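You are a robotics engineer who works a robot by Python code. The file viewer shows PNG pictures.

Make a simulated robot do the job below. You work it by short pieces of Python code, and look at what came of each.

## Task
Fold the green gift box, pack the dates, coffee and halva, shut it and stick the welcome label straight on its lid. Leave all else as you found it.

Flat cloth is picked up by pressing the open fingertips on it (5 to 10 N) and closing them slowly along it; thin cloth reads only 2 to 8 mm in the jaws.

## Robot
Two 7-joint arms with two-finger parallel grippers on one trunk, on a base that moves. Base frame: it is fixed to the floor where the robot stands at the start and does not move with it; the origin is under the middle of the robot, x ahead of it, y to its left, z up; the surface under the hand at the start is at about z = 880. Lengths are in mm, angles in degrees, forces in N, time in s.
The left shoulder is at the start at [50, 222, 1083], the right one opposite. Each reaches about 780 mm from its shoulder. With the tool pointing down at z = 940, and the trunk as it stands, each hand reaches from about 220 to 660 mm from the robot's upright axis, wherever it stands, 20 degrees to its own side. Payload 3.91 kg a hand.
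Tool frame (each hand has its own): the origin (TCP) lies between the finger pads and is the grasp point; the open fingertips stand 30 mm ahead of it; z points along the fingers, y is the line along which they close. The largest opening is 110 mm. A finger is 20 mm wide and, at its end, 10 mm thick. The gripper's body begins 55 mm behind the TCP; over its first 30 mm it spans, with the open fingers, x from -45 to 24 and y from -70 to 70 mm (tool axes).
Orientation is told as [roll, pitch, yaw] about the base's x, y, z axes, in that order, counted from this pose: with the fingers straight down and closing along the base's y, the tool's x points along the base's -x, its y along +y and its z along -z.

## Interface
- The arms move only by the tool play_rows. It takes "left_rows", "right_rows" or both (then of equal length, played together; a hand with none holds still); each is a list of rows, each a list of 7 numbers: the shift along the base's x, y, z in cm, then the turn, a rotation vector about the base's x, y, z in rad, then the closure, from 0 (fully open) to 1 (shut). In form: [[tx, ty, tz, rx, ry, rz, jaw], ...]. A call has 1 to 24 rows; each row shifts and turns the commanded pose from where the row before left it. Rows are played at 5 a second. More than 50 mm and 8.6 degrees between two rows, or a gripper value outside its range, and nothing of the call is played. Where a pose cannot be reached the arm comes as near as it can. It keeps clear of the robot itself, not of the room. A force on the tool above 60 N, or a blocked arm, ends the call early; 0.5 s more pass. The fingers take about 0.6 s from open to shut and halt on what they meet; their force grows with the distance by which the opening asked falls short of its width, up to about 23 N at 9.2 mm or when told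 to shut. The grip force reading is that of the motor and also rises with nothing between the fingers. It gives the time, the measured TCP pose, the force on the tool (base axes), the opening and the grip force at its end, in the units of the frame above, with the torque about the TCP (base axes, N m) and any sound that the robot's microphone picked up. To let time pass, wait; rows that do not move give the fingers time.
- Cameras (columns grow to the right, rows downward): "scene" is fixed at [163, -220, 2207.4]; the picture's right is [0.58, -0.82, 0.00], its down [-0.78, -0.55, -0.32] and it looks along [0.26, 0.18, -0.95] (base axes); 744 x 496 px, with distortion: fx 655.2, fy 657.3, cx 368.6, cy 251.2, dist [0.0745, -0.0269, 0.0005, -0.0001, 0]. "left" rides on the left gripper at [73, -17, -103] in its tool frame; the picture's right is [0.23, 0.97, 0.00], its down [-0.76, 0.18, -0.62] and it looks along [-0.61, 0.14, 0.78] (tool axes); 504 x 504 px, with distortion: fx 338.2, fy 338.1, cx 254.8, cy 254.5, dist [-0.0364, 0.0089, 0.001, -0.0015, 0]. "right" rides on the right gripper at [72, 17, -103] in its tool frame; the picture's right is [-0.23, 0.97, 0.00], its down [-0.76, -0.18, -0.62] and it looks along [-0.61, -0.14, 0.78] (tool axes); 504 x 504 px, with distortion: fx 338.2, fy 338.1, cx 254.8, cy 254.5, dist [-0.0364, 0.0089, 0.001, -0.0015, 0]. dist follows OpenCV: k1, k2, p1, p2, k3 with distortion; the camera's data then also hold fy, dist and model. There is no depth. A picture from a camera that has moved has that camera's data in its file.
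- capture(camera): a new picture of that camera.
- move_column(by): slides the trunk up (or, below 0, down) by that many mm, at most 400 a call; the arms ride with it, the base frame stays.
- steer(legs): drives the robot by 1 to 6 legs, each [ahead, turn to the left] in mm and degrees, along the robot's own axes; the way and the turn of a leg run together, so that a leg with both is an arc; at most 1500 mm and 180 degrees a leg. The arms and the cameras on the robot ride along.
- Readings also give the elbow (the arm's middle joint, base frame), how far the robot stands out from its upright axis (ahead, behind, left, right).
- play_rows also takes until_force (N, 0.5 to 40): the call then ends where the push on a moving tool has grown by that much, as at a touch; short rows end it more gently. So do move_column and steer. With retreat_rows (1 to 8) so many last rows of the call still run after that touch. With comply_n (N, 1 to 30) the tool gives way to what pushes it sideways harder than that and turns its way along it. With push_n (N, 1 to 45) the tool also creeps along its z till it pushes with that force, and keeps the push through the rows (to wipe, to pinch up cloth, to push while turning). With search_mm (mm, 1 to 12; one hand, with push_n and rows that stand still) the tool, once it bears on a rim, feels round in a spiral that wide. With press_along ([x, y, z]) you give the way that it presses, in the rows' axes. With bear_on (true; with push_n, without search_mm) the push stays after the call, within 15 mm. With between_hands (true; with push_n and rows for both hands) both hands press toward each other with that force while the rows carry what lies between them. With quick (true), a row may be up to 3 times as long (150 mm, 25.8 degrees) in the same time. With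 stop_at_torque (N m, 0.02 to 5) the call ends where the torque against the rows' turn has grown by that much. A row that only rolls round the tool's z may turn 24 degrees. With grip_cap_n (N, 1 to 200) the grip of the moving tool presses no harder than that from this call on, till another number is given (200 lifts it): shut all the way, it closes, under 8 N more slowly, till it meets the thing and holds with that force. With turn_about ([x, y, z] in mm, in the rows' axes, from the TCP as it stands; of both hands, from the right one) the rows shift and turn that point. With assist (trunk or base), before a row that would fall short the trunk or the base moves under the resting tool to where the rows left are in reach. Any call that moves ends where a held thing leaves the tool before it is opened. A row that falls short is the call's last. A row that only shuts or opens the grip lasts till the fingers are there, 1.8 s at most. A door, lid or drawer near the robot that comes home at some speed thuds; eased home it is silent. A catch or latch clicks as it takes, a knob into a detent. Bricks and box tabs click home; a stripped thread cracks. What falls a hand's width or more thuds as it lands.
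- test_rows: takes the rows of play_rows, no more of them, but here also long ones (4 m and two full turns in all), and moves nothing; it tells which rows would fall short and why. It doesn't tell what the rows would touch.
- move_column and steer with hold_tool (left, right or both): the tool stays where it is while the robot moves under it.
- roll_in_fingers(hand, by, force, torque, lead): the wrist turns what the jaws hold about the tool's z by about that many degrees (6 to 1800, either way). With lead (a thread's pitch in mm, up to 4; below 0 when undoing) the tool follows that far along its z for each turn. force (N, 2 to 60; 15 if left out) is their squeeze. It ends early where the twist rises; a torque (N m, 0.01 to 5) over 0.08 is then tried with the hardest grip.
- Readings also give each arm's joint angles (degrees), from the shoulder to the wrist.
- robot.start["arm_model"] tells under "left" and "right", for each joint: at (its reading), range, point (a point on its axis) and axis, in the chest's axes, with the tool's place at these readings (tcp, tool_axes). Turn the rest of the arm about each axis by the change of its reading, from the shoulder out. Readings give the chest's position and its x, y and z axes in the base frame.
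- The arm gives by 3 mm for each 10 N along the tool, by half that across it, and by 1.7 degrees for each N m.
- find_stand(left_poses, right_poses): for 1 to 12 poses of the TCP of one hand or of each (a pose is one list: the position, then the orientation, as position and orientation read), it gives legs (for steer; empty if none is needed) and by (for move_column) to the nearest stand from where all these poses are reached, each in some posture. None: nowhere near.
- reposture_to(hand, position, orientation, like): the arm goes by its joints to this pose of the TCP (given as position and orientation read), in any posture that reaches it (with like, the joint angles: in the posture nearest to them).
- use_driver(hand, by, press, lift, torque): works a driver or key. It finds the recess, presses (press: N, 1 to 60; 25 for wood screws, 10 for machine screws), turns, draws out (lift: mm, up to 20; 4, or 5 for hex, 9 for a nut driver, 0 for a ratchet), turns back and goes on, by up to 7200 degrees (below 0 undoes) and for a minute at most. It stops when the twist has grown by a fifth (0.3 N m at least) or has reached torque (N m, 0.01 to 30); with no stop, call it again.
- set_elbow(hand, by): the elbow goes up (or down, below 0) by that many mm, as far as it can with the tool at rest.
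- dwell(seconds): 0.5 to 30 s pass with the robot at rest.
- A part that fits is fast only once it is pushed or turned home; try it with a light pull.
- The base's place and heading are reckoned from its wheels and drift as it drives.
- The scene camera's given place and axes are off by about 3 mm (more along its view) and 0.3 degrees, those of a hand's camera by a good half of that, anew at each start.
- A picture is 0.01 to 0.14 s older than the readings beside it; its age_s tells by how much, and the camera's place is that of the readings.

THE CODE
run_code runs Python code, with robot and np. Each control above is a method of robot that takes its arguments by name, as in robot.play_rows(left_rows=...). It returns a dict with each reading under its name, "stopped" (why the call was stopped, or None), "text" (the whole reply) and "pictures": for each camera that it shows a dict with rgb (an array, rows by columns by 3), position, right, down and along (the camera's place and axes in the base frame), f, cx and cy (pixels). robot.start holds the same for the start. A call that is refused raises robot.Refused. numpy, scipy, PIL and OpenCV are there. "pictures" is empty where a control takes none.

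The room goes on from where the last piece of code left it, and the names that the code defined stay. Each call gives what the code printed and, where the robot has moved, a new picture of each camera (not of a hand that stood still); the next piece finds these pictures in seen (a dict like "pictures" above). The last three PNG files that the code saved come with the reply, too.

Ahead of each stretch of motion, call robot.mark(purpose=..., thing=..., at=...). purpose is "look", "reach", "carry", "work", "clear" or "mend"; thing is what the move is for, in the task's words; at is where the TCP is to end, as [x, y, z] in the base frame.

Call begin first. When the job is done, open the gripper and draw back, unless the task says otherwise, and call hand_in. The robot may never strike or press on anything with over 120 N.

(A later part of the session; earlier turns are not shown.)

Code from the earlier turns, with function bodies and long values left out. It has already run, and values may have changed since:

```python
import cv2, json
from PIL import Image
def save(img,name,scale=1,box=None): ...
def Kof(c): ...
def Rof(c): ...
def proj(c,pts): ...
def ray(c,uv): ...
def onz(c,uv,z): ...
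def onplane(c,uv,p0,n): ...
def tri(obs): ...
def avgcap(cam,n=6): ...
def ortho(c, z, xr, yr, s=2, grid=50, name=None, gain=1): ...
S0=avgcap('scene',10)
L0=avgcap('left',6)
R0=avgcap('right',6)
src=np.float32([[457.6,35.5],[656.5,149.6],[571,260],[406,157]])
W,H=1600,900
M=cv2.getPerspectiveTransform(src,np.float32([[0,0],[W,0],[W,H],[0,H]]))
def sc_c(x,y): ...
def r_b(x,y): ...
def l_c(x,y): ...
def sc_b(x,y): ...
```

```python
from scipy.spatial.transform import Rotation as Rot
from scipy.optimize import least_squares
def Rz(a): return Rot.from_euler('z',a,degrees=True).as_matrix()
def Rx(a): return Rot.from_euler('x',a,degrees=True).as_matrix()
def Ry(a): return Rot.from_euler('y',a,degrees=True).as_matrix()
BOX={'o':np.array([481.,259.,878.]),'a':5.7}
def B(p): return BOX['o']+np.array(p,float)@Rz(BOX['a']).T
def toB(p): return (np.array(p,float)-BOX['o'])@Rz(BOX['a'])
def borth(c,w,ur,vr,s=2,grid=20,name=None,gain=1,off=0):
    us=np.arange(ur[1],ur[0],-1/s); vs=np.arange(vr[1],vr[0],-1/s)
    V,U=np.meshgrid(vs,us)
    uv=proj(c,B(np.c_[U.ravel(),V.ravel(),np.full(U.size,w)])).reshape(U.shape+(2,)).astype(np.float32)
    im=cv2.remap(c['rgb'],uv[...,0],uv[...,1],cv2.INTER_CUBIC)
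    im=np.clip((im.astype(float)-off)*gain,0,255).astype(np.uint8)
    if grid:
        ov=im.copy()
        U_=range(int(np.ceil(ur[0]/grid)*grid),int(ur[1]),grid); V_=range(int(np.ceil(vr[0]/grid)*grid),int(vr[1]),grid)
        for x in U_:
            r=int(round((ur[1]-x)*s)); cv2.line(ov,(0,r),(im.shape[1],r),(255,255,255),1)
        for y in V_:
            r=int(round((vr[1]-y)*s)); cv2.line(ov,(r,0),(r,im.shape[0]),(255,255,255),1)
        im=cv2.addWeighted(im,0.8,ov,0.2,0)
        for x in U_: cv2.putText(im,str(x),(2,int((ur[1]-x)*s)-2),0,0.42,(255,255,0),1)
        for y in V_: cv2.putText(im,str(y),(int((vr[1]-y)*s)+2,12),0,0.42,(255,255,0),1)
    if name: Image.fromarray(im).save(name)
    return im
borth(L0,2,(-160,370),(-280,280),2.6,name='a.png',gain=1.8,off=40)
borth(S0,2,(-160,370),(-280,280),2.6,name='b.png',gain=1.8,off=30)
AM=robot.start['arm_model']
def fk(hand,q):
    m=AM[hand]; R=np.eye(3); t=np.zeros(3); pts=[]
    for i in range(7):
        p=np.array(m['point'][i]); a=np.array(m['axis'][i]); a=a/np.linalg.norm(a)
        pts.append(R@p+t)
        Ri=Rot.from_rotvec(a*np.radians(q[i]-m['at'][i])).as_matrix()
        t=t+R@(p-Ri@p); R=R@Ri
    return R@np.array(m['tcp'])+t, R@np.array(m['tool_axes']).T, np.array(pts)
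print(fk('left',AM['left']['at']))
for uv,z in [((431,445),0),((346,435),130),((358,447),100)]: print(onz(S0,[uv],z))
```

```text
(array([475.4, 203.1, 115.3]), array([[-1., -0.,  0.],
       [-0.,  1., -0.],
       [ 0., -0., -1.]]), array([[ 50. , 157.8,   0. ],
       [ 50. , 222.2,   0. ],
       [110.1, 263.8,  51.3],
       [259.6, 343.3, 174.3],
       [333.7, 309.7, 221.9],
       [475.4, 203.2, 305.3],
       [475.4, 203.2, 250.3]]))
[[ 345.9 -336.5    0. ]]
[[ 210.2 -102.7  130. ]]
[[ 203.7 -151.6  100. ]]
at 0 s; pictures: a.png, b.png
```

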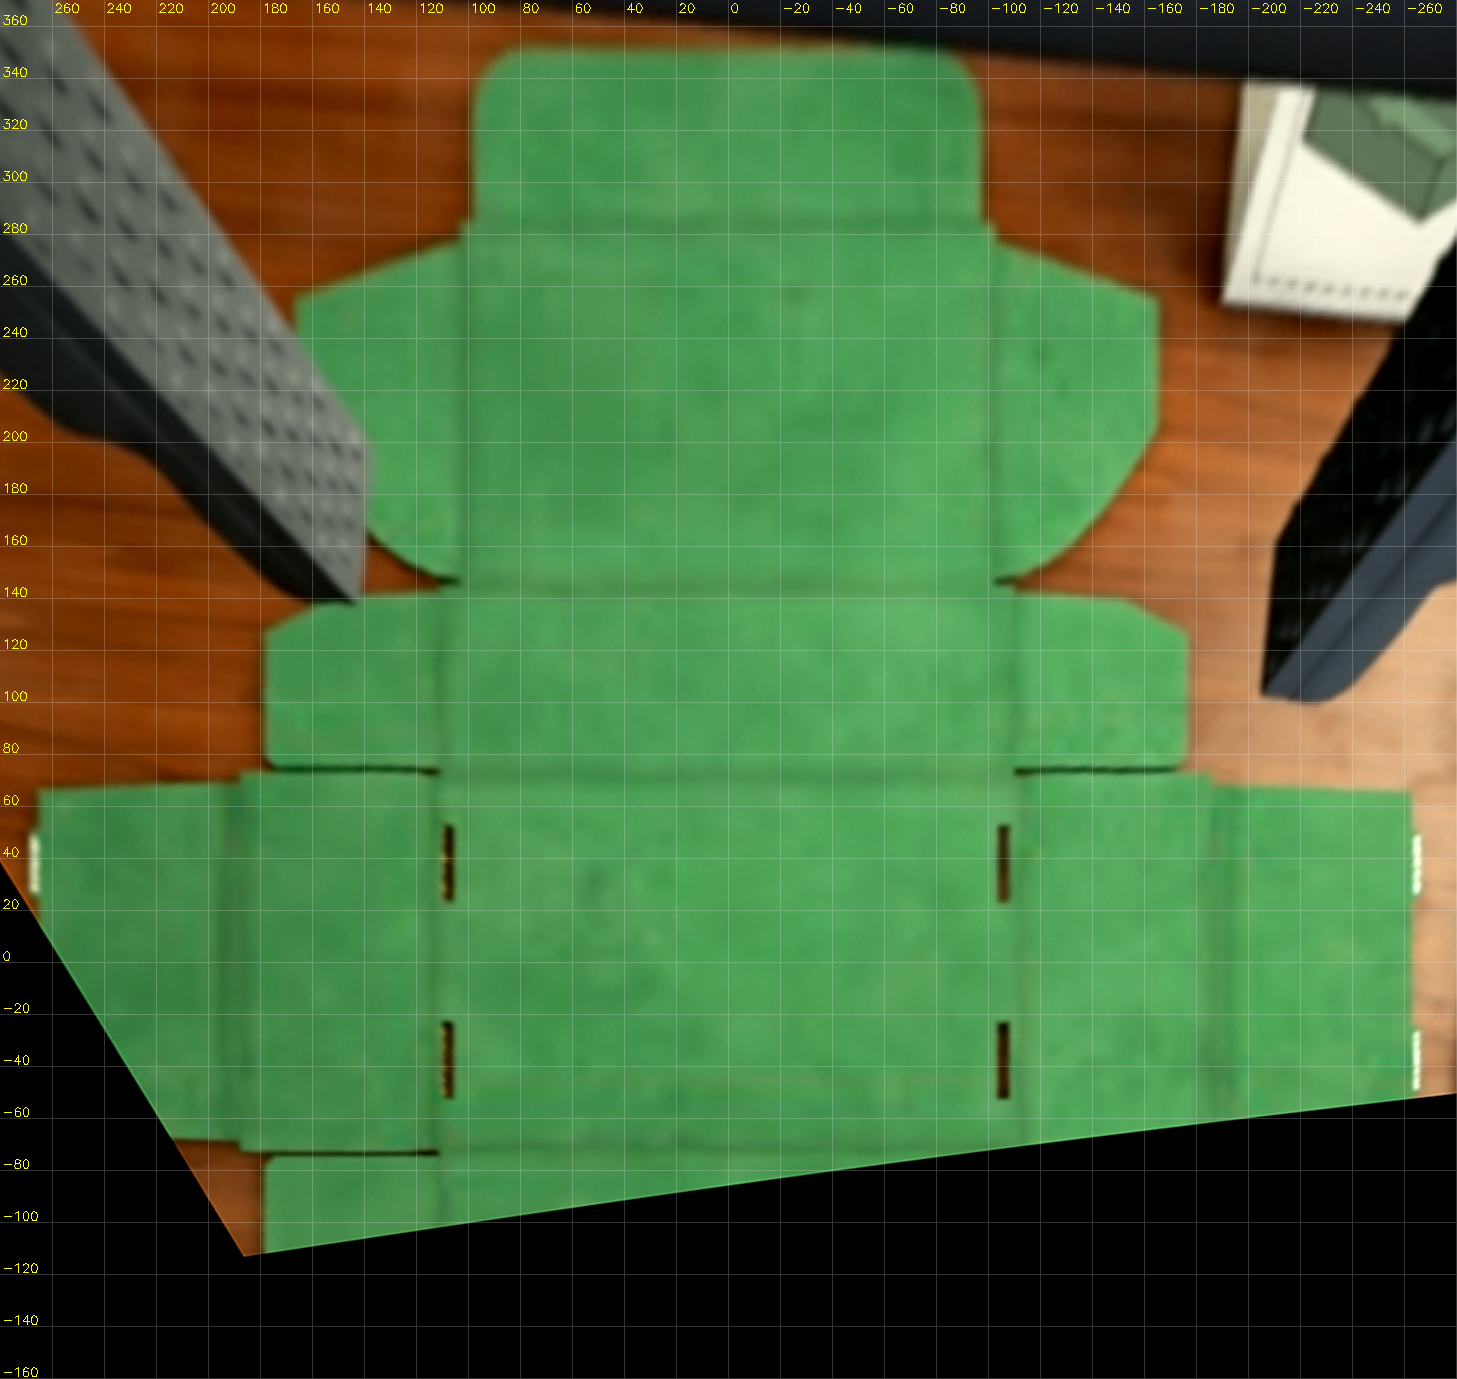

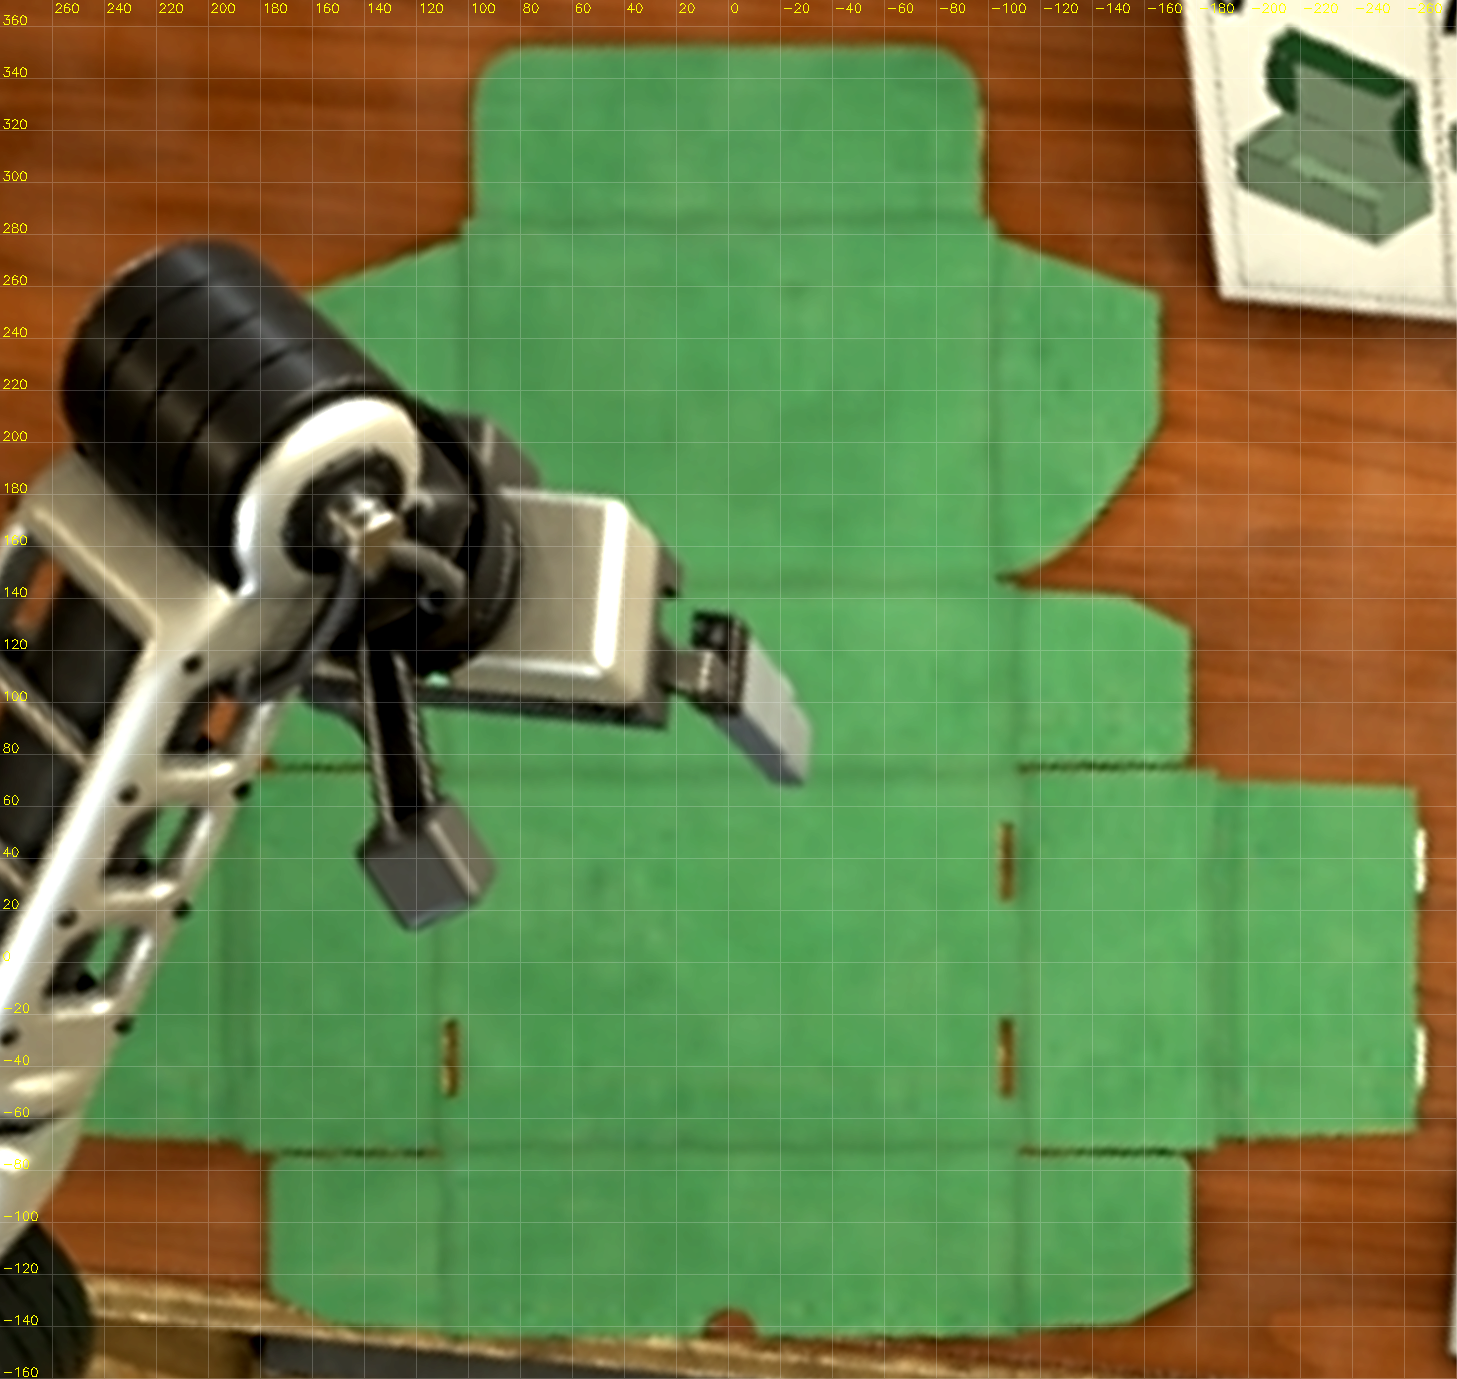

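```python
a=ortho(S0,879,(290,390),(-350,560),1.7,grid=20)
b=ortho(R0,879,(290,390),(-350,560),1.7,grid=20)
Image.fromarray(np.vstack([a,b])).save('a.png')
a=ortho(S0,879,(300,370),(100,420),5,grid=10)
b=ortho(S0,879,(300,370),(-300,20),5,grid=10)
c=ortho(R0,879,(300,370),(-300,20),5,grid=10)
Image.fromarray(np.vstack([a,b,c])).save('b.png')
import inspect
print([m for m in dir(robot) if not m.startswith('_')])
```

```text
['Refused', 'start']
at 0 s; pictures: a.png, b.png
```

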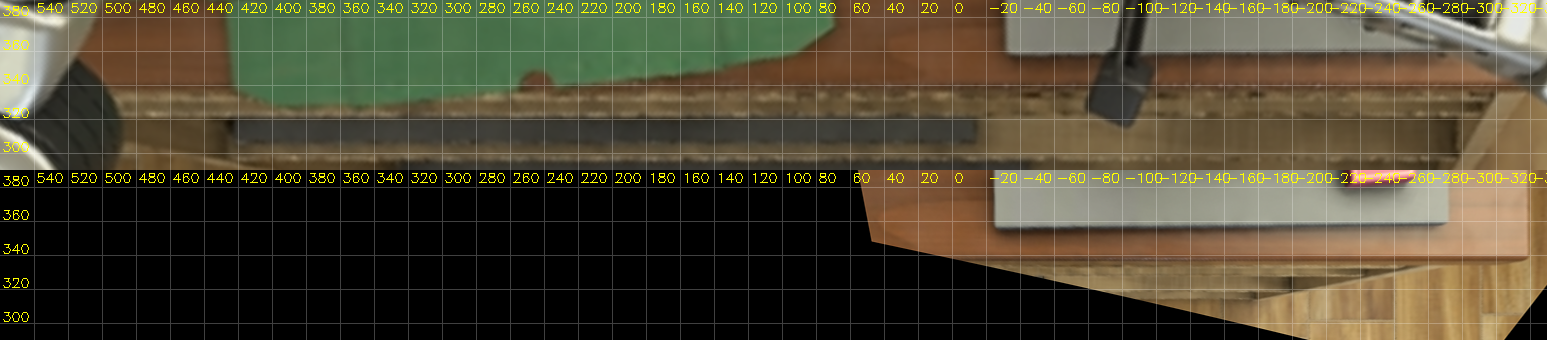

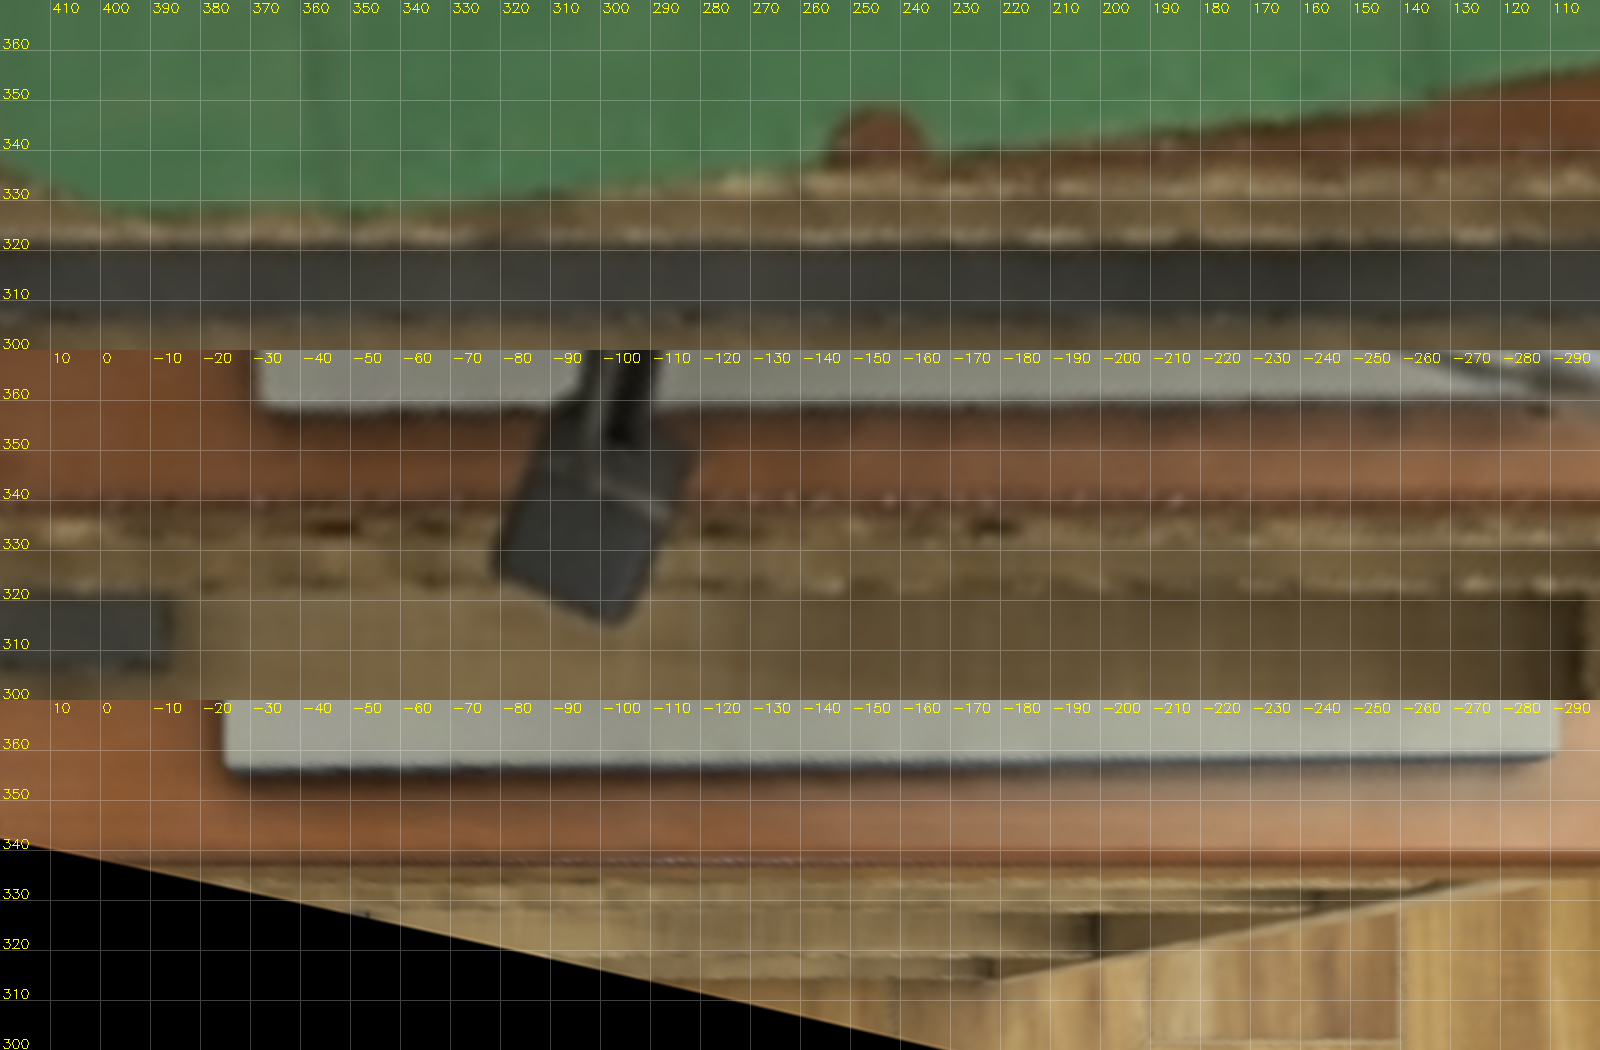

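```python
from scipy.interpolate import PchipInterpolator
from scipy.spatial.transform import Slerp
RD=np.diag([-1.,1,-1])
def ori2R(o): return Rot.from_euler('xyz',o,degrees=True).as_matrix()@RD
def R2ori(R): return Rot.from_matrix(R@RD).as_euler('xyz',degrees=True)
def TR(yaw=0,tilt=0,head=0):
    "tool turned by yaw about vertical, then its fingers tilted by tilt toward compass heading head"
    ax=np.array([np.sin(np.radians(head)),-np.cos(np.radians(head)),0])
    return Rot.from_rotvec(ax*np.radians(tilt)).as_matrix()@Rz(yaw)@RD
ST={'last':robot.start}
CL={'left':0.,'right':0.}
def meas(h):
    r=ST['last']; return np.array(r[h+'_position'],float),ori2R(r[h+'_orientation'])
CMD={h:meas(h) for h in ('left','right')}
def cl(w): return float(np.clip(1-w/110,0,1))
def tcp_from(pt,R,off=(0,0,30)): return np.array(pt,float)-R@np.array(off,float)
def path(start,keys,step=30,ang=6.5,n=None,ease=True):
    "start,keys: (p,R,closure). returns list of poses along a smooth path"
    K=[start]+list(keys)
    P=np.array([k[0] for k in K],float); C=np.array([k[2] for k in K],float)
    Rs=Rot.from_matrix(np.array([k[1] for k in K]))
    d=[max(np.linalg.norm(P[i+1]-P[i])/(K[i+1][3] if len(K[i+1])>3 else step),np.degrees((Rs[i+1]*Rs[i].inv()).magnitude())/ang,abs(C[i+1]-C[i])/0.3,0.05) for i in range(len(K)-1)]
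    s=np.r_[0,np.cumsum(d)]
    if n is None: n=int(np.ceil(s[-1]+(1.5 if ease else 0)))
    t=np.arange(1,n+1)/n
    if ease and n>=4:
        v=np.ones(n); v[0]=0.55; v[-1]=0.35; v[-2]=0.75; t=np.cumsum(v)/v.sum()
    t=np.clip(t*s[-1],0,s[-1])
    pp=PchipInterpolator(s,P)(t); rr=Slerp(s,Rs)(t).as_matrix(); cc=np.interp(t,s,C)
    return [(pp[i],rr[i],float(cc[i])) for i in range(n)]
def torows(start,poses):
    rows=[]; p,R=start[0],start[1]
    for q in poses:
        rows.append([float(x) for x in np.r_[(q[0]-p)/10,Rot.from_matrix(q[1]@R.T).as_rotvec(),np.clip(q[2],0,1)]]); p,R=q[0],q[1]
    return rows
def cur(h): return (CMD[h][0],CMD[h][1],CL[h])
def brief(r,hands=('left','right')):
    print('t',r.get('t'),'stopped:',r.get('stopped'))
    for h in hands:
        p=np.array(r[h+'_position']); R=ori2R(r[h+'_orientation'])
        print(' ',h,'tcp',p,'ori',r[h+'_orientation'],'tipB',toB(p+R[:,2]*30),'F',r[h+'_contact_force'],'T',r[h+'_ft_torque'],'w',r[h+'_width'],'g',r[h+'_grip_force'],'err',p-CMD[h][0]); print('     q',r[h+'_joint angles'],'elb',r[h+'_elbow'])
    known=('t:','left_','right_','trunk travel','robot x','stands out','chest')
    for l in r['text'].split('\n'):
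        if not l.startswith(known): print('  >>',l)
    print('  chest',r.get('chest position'))
def play(left=None,right=None,quiet=False,**kw):
    "left/right: lists of poses"
    H={h:list(v) for h,v in (('left',left),('right',right)) if v is not None}
    n=max(len(v) for v in H.values())
    for h in H: H[h]+= [H[h][-1]]*(n-len(H[h]))
    nch=int(np.ceil(n/24)); m=int(np.ceil(n/nch))
    for i in range(0,n,m):
        args={h+'_rows':torows(CMD[h],H[h][i:i+m]) for h in H}
        r=robot.play_rows(**args,**kw); ST['last']=r
        for h in H:
            q=H[h][min(i+m,n)-1]; CL[h]=q[2]
            CMD[h]=meas(h) if (r['stopped'] or 'push_n' in kw or 'comply_n' in kw) else (q[0],q[1])
        if r['stopped']: break
    if not quiet: brief(r,tuple(H))
    return r
def test(left=None,right=None):
    args={h+'_rows':torows(CMD[h],v) for h,v in (('left',left),('right',right)) if v is not None}
    r=robot.test_rows(**args); print(r['text']); return r
def corner(R,nrm,w=0):
    "tip corner (tool frame) that leads in direction nrm; w = opening"
    cs=np.array([[sx*10,sy*(w/2+10),30] for sx in(-1,1) for sy in(-1,1)],float)
    return cs[np.argmax(cs@R.T@np.array(nrm,float))]
RLh=TR(5.7,8,5.7)
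pl=tcp_from(B([-5,55,12]),RLh)
test(left=[(pl,RLh,cl(80))])
BOX1={'o':np.array([457.,257.,878.]),'a':0.}
Rf=TR(30,35,30); cf=corner(Rf,(1,0,0.3)); print(cf)
hx=457-72
pts=[(-82,40),(-80,-22),(-55,-24),(-54,10),(-44,33),(-28,47),(-10,55),(5,55),(20,51)]
keysF=[(tcp_from([hx+a,257-75,878+b],Rf,cf),Rf,1) for a,b in pts]
test(right=keysF)
```

```text
every row is in reach
[-10. -10.  30.]
every row is in reach
at 0 s; pictures: scene
```

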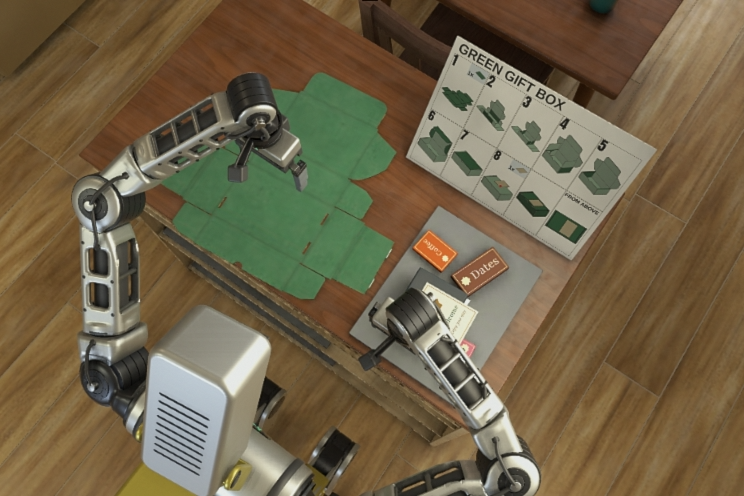

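```python
robot.mark(purpose='reach',thing='green gift box',at=[float(x) for x in pl])
pL=path(cur('left'),[(pl+[0,-8,70],RLh,cl(80)),(pl,RLh,cl(80))],step=32)
pR=path(cur('right'),[(keysF[0][0]+[5,-60,50],TR(26,30,30),1),keysF[0]],n=len(pL))
print(len(pL))
r=play(pL,pR)
r=play(left=[(pl-[0,0,4*i],RLh,cl(80)) for i in range(1,6)],until_force=4)
```

```text
11
t 2.7 stopped: None
  left tcp [466.8 313.  918.9] ori [-0.2, -8.0, 5.7] tipB [-4.6 55.  11.2] F [0.4, 0.0, 0.4] T [0.0, 0.03, 0.01] w 80.1 g 0.0 err [ 0.4  0.2 -0.8]
     q [113.3, 60.2, -115.8, 101.4, -85.2, 76.8, -135.4] elb [203.0, 473.9, 1141.8]
  right tcp [273.6 177.2 937.7] ori [-0.1, -35.1, 29.9] tipB [-198.7  -53.8   35.2] F [0.2, 0.0, 0.3] T [0.03, 0.0, 0.01] w 0.3 g 18.0 err [-2.4 -0.8  0.9]
     q [107.1, -16.5, -95.9, 109.7, 66.6, -79.7, 101.9] elb [318.1, -118.3, 1162.4]
  >> left joints allow a turn about the tool's z of: [30.0, -310.0]
  >> right joints allow a turn about the tool's z of: [100.0, -170.0]
  chest [-0.0, 1.1, 1083.2]
t 3.9 stopped: stopped in row 3 (left hand): the force on the tool changed by as much as was asked; the commanded pose now lies on the row's line, as far along as the tool got
  left tcp [467.7 313.1 915.5] ori [-0.1, -8.0, 5.7] tipB [-3.7 55.1  7.8] F [0.2, 0.6, 0.7] T [0.03, 0.03, 0.0] w 80.1 g 0.0 err [0. 0. 0.]
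     q [112.6, 60.3, -115.8, 101.5, -85.7, 76.3, -135.3] elb [205.5, 471.4, 1137.9]
  >> left joints allow a turn about the tool's z of: [30.0, -310.0]
  >> stopped in row 3 (left hand): the force on the tool changed by as much as was asked; the commanded pose now lies on the row's line, as far along as the tool got
  chest [0.1, 1.1, 1083.1]
at 4 s; pictures: scene, right, left
```

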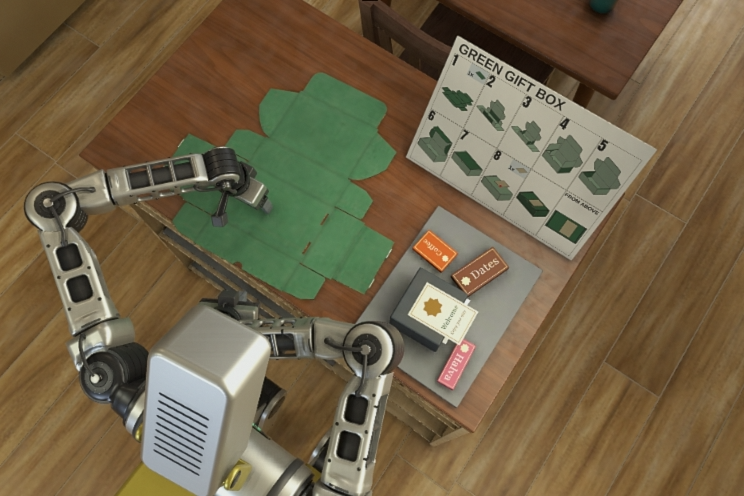

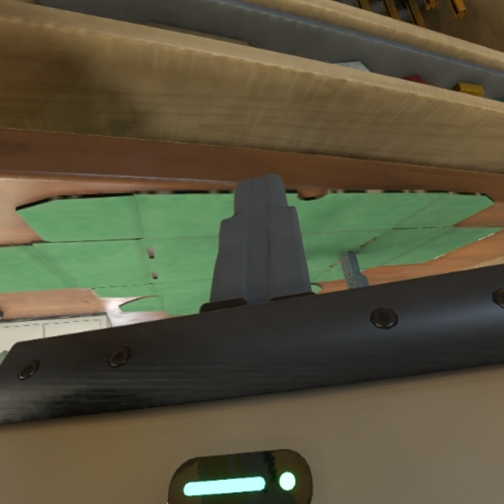

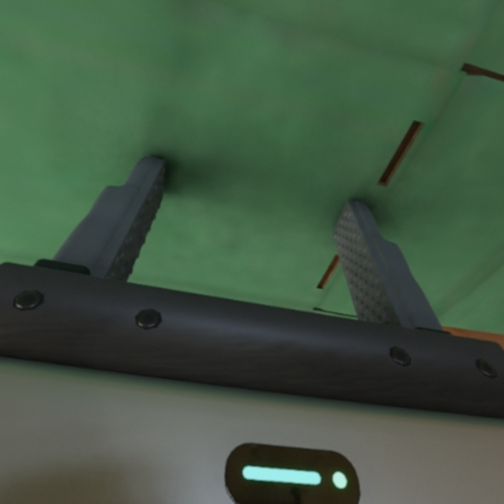

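```python
L1=avgcap('left',4); R1=avgcap('right',4); S1=avgcap('scene',8)
save(R1['rgb'],'a.png',3.2,(0,130,504,340))
save(L1['rgb'],'b.png',4,(290,40,504,330))
BOX['o'][2]=881
a=borth(L1,2,(-90,100),(20,180),3.6,grid=10); b=borth(L0,2,(-90,100),(20,180),3.6,grid=10)
Image.fromarray(np.hstack([a,b])).save('c.png')
print(L1['position'],R1['position'])
```

```text
[ 384.1  286.8 1006.1] [162.6 134.8 978.3]
at 4 s; pictures: a.png, b.png, c.png
```

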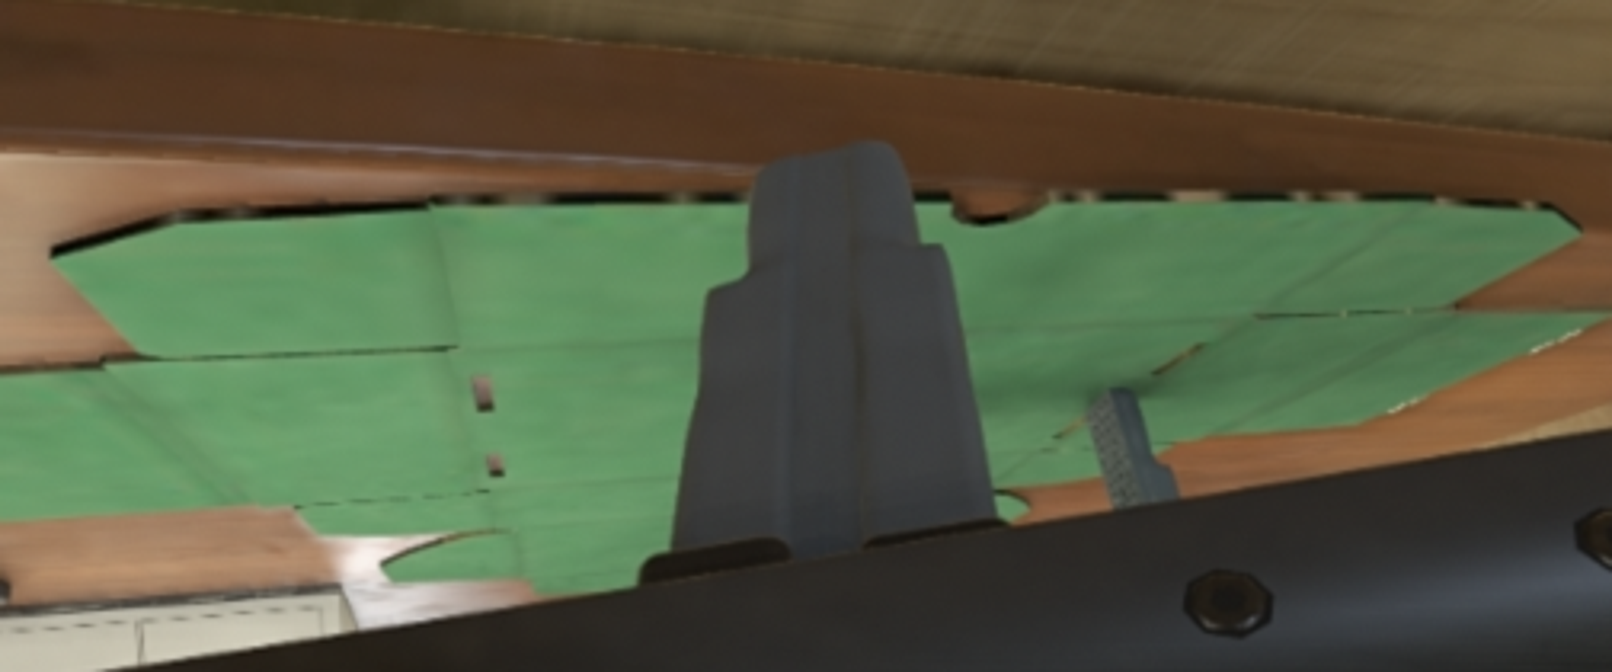

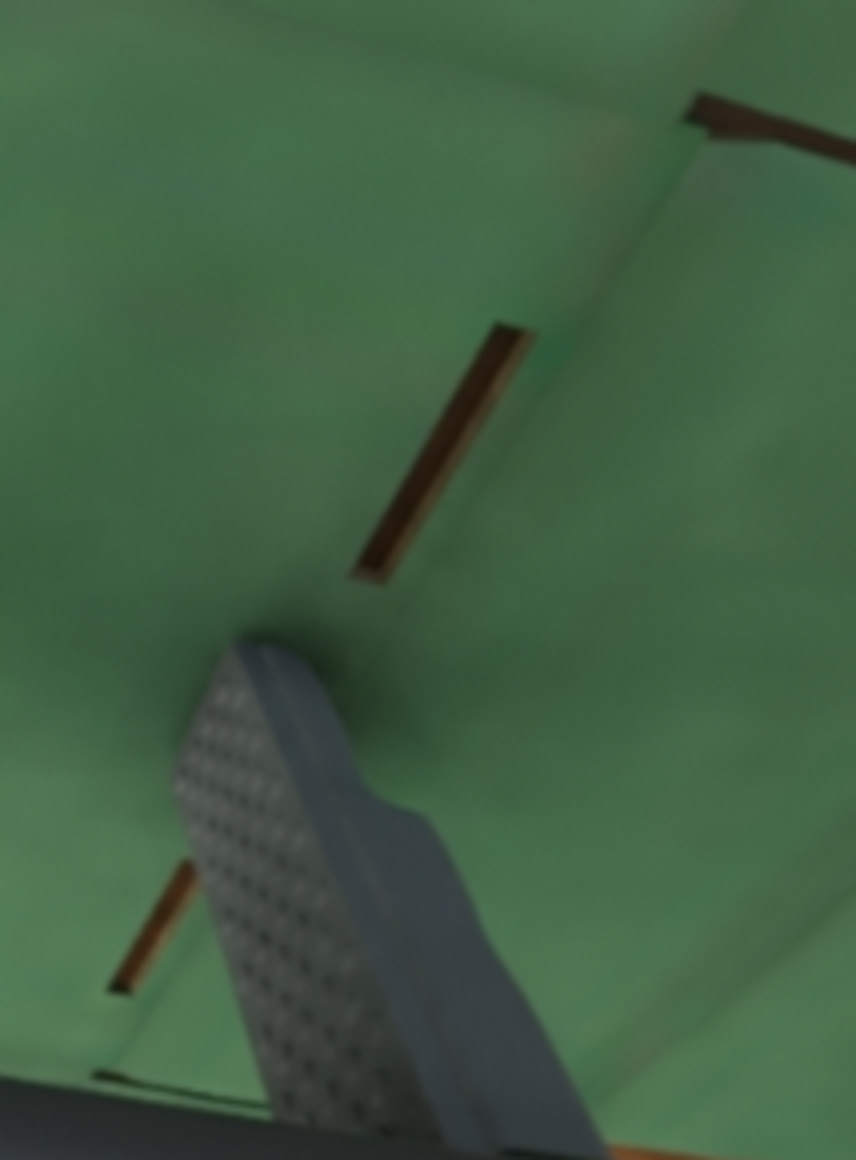

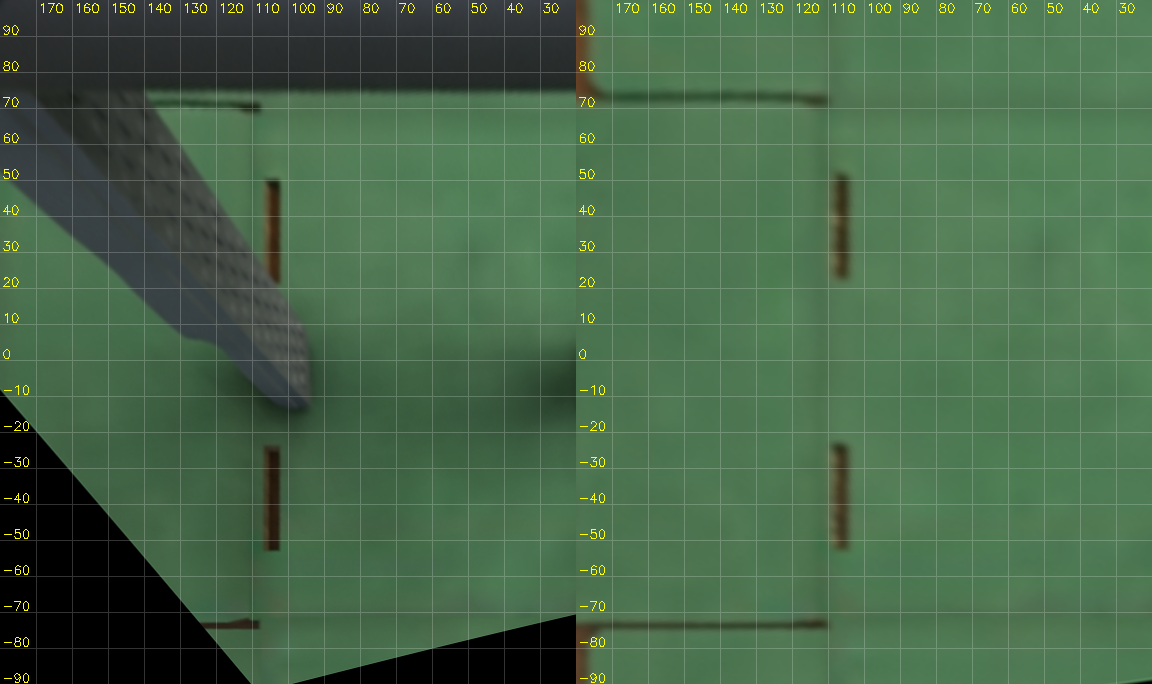

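```python
BOX['o'][2]=880
def rigid(p,R,src,dst):
    Q=Rz(dst['a']-src['a']); return dst['o']+Q@(p-src['o']),Q@R
BOX1={'o':np.array([457.,257.,880.]),'a':0.}
p0,R0_,c0=cur('left')
p1,R1_=rigid(p0,R0_,BOX,BOX1)
robot.mark(purpose='work',thing='green gift box',at=[float(x) for x in p1])
poses=[(p0,R0_,c0)]*4+path(cur('left'),[(p1,R1_,c0)],step=7,ang=2)
r=play(left=poses,push_n=12,bear_on=True,press_along=[0,0,-1])
```

```text
t 6.0 stopped: None
  left tcp [451.1 310.3 914.2] ori [0.0, -8.8, 0.2] tipB [-20.1  53.6   4.6] F [5.1, -0.1, 11.1] T [0.08, -0.09, 0.06] w 79.8 g 0.2 err [0. 0. 0.]
     q [113.0, 63.5, -115.3, 106.3, -87.4, 76.2, -138.6] elb [192.5, 478.2, 1131.1]
  >> left joints allow a turn about the tool's z of: [30.0, -310.0]
  chest [-0.2, 0.7, 1083.2]
at 6 s; pictures: scene, left
```

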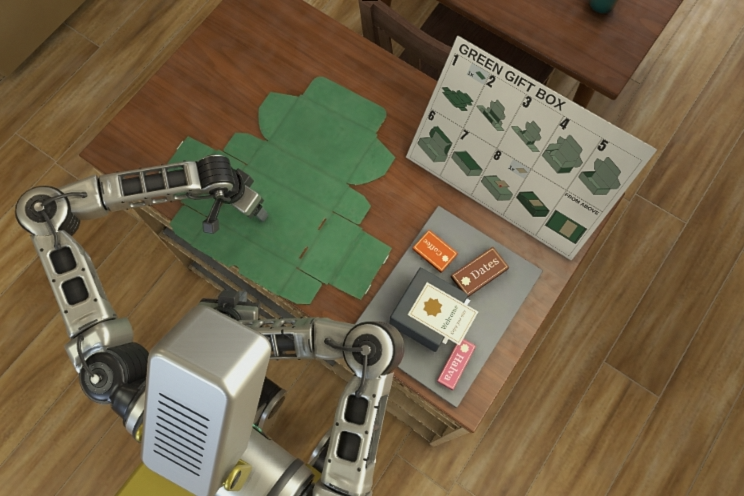

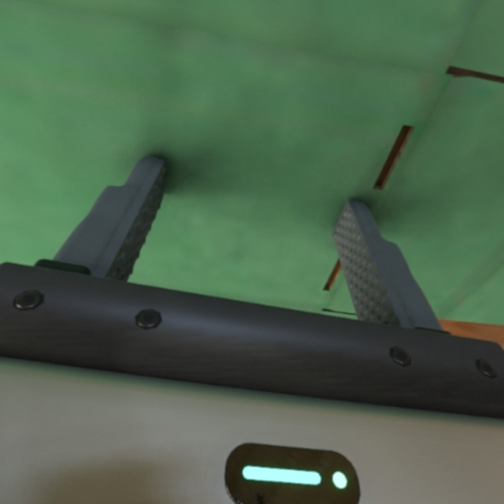

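```python
ANG=dict(F=0,Bk=0,eFL=0,eFR=0,eBL=0,eBR=0,lid=0,wL=0,wR=0,tuck=0,oL=0,oR=0,rL=0,rR=0,iL=0,iR=0)
def hinge(p,ax,deg):
    R=Rot.from_rotvec(np.array(ax,float)*np.radians(deg)).as_matrix(); T=np.eye(4); T[:3,:3]=R; p=np.array([p[0],p[1],1.5]); T[:3,3]=p-R@p; return T
def frames(A):
    T={'base':np.eye(4)}
    T['F']=hinge((-72,0),(0,1,0),A['F']); T['Bk']=hinge((72,0),(0,-1,0),A['Bk'])
    T['lid']=T['Bk']@hinge((145.5,0),(0,-1,0),A['lid']); T['tuck']=T['lid']@hinge((284,0),(0,-1,0),A['tuck'])
    for s,n in((1,'L'),(-1,'R')):
        T['eF'+n]=T['F']@hinge((0,110.5*s),(s,0,0),A['eF'+n]); T['eB'+n]=T['Bk']@hinge((0,110.5*s),(s,0,0),A['eB'+n])
        T['w'+n]=T['lid']@hinge((0,102.5*s),(s,0,0),A['w'+n])
        T['o'+n]=hinge((0,112.7*s),(s,0,0),A['o'+n]); T['r'+n]=T['o'+n]@hinge((0,186*s),(s,0,0),A['r'+n]); T['i'+n]=T['r'+n]@hinge((0,192.5*s),(s,0,0),A['i'+n])
    return T
POLY={'base':[(-72,-112.7),(72,-112.7),(72,112.7),(-72,112.7)],'F':[(-72,-110.5),(-143.5,-110.5),(-143.5,110.5),(-72,110.5)],'Bk':[(72,-110.5),(145.5,-110.5),(145.5,110.5),(72,110.5)],
 'lid':[(145.5,-102.5),(284,-102.5),(284,102.5),(145.5,102.5)],'tuck':[(284,-97.5),(331,-97.5),(345,-92),(351,-78),(351,78),(345,92),(331,97.5),(284,97.5)]}
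for s,n in((1,'L'),(-1,'R')):
    POLY['eF'+n]=[(u,v*s) for u,v in[(-74.5,110.5),(-74.5,173),(-79,177),(-126,177),(-139,153),(-142,110.5)]]
    POLY['eB'+n]=[(u,v*s) for u,v in[(74.5,110.5),(74.5,173),(79,177),(126,177),(139,153),(142,110.5)]]
    POLY['w'+n]=[(u,v*s) for u,v in[(147,102.5),(149,114),(157,130),(172,146),(190,158),(205,165.5),(255,165.5),(277,102.5)]]
    POLY['o'+n]=[(u,v*s) for u,v in[(-72.5,112.7),(-72.5,186),(72.5,186),(72.5,112.7)]]
    POLY['r'+n]=[(u,v*s) for u,v in[(-68.5,186),(-68.5,192.5),(68.5,192.5),(68.5,186)]]
    POLY['i'+n]=[(u,v*s) for u,v in[(-68.5,192.5),(-65.5,263),(-48,263),(-48,266.5),(-27,266.5),(-27,263),(27,263),(27,266.5),(48,266.5),(48,263),(65.5,263),(68.5,192.5)]]
    for k in(1,-1): POLY['slot%s%d'%(n,k)]=[(u*k,v*s) for u,v in[(23,104.3),(23,108.6),(52,108.6),(52,104.3)]]
def pp(name,uv,A=None,h=0):
    "blank point (flat coords) on a panel -> box frame; h: off the inner face"
    T=frames(A or ANG)['base' if name.startswith('slot') else name]
    uv=np.atleast_2d(np.array(uv,float)); q=np.c_[uv,np.full(len(uv),1.5+h)]@T[:3,:3].T+T[:3,3]
    return q if len(q)>1 else q[0]
def overlay(c,name=None,A=None,scale=3,box=None,only=None,gain=1,rot=False):
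    H,W=c['rgb'].shape[:2]; x0,y0,x1,y1=box or (0,0,W,H)
    im=cv2.resize(c['rgb'][y0:y1,x0:x1],None,fx=scale,fy=scale,interpolation=cv2.INTER_CUBIC)
    im=np.clip(im.astype(float)*gain,0,255).astype(np.uint8); ov=im.copy()
    for k,pl_ in POLY.items():
        if only is not None and not any(k.startswith(o) for o in only): continue
        q=B(pp(k,pl_,A)); q=np.vstack([q,q[:1]])
        for i in range(len(q)-1):
            uv=proj(c,np.linspace(q[i],q[i+1],12)); ok=uv[:,0]>-5e3
            uv=(uv-[x0,y0]+0.5)*scale-0.5
            for j in range(11):
                if ok[j] and ok[j+1]: cv2.line(ov,tuple((uv[j]*16).astype(int)),tuple((uv[j+1]*16).astype(int)),(255,0,255),1,cv2.LINE_AA,4)
    im=cv2.addWeighted(im,0.3,ov,0.7,0)
    if rot: im=im[::-1,::-1]
    if name: Image.fromarray(np.ascontiguousarray(im)).save(name)
    return im
def slotfit(c,which=('L1','L-1','R1','R-1'),z=882.0):
    "find dark slots in the ortho picture; returns measured and model centres (world)"
    out=[]
    for w in which:
        s=1 if w[0]=='L' else -1; k=int(w[1:]); u0,v0=37.5*k,106.5*s
        im=borth(c,z-BOX['o'][2],(u0-24,u0+24),(v0-12,v0+12),4,grid=0).astype(float)
        m=im[...,0]/(im[...,1]+1); m=np.clip(m-np.median(m)-0.12,0,0.4)
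        n,lab,st,ce=cv2.connectedComponentsWithStats((m>0.05).astype(np.uint8))
        if n<2: continue
        i=1+np.argmax(st[1:,4]); yy,xx=np.nonzero(lab==i); wt=m[yy,xx]
        u=u0+24-np.average(yy,weights=wt)/4; v=v0+12-np.average(xx,weights=wt)/4
        out.append((w,B([u,v,0])[:2],(u0,v0),st[i,3]/4,st[i,2]/4))
    return out
def fitpose(pairs):
    def res(x): return np.concatenate([(x[:2]+Rz(x[2])[:2,:2]@np.array(m)-p) for p,m in pairs])
    s=least_squares(res,np.r_[BOX['o'][:2],BOX['a']]); return s.x,s.fun
L2=avgcap('left',3); R2=avgcap('right',3); S2=avgcap('scene',6)
BOX['o'][:2]=[463,258]; BOX['a']=2
for c in (S2,L2,L1,L0):
    if c is L1: BOX['o'][:2]=[481,259]; BOX['a']=5.7
    o=slotfit(c); print(o)
    good=[(a[1],a[2]) for a in o if 24<a[3]<33]
    if len(good)>1: print(fitpose(good))
```

```text
[('L1', array([502.4, 372.1]), (37.5, 106.5), np.float64(1.5), np.float64(1.5)), ('R1', array([516.2, 153.5]), (37.5, -106.5), np.float64(25.25), np.float64(9.0)), ('R-1', array([442. , 146.9]), (-37.5, -106.5), np.float64(26.0), np.float64(8.75))]
(array([469.7, 256.3,   5.1]), array([ 0.3,  0. , -0.3, -0. ]))
[('L1', array([490.1, 368.7]), (37.5, 106.5), np.float64(37.75), np.float64(19.75)), ('L-1', array([423.2, 360.6]), (-37.5, 106.5), np.float64(29.25), np.float64(6.0))]
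[('L1', array([500.2, 369.6]), (37.5, 106.5), np.float64(37.0), np.float64(19.5)), ('L-1', array([433. , 359.9]), (-37.5, 106.5), np.float64(29.5), np.float64(5.0))]
[('L1', array([506.4, 369.2]), (37.5, 106.5), np.float64(28.25), np.float64(5.75)), ('L-1', array([432.5, 361.9]), (-37.5, 106.5), np.float64(28.25), np.float64(5.75)), ('R1', array([527.1, 157.5]), (37.5, -106.5), np.float64(28.5), np.float64(5.0)), ('R-1', array([452.7, 150.2]), (-37.5, -106.5), np.float64(28.25), np.float64(5.25))]
(array([479.7, 259.7,   5.5]), array([ 0.3,  0.1, -0.4,  0.2,  0.2, -0.2, -0.1, -0.1]))
at 6 s; pictures: none, as the robot has not moved
```

```python
BOX['o'][:2]=[469.7,256.3]; BOX['a']=5.1
overlay(S2,'a.png',box=(130,55,420,315),scale=4.5)
overlay(L2,'b.png',box=(0,0,504,340),scale=2.6)
overlay(R2,'c.png',box=(0,130,504,340),scale=3.1)
```

```text
at 6 s; pictures: a.png, b.png, c.png
```

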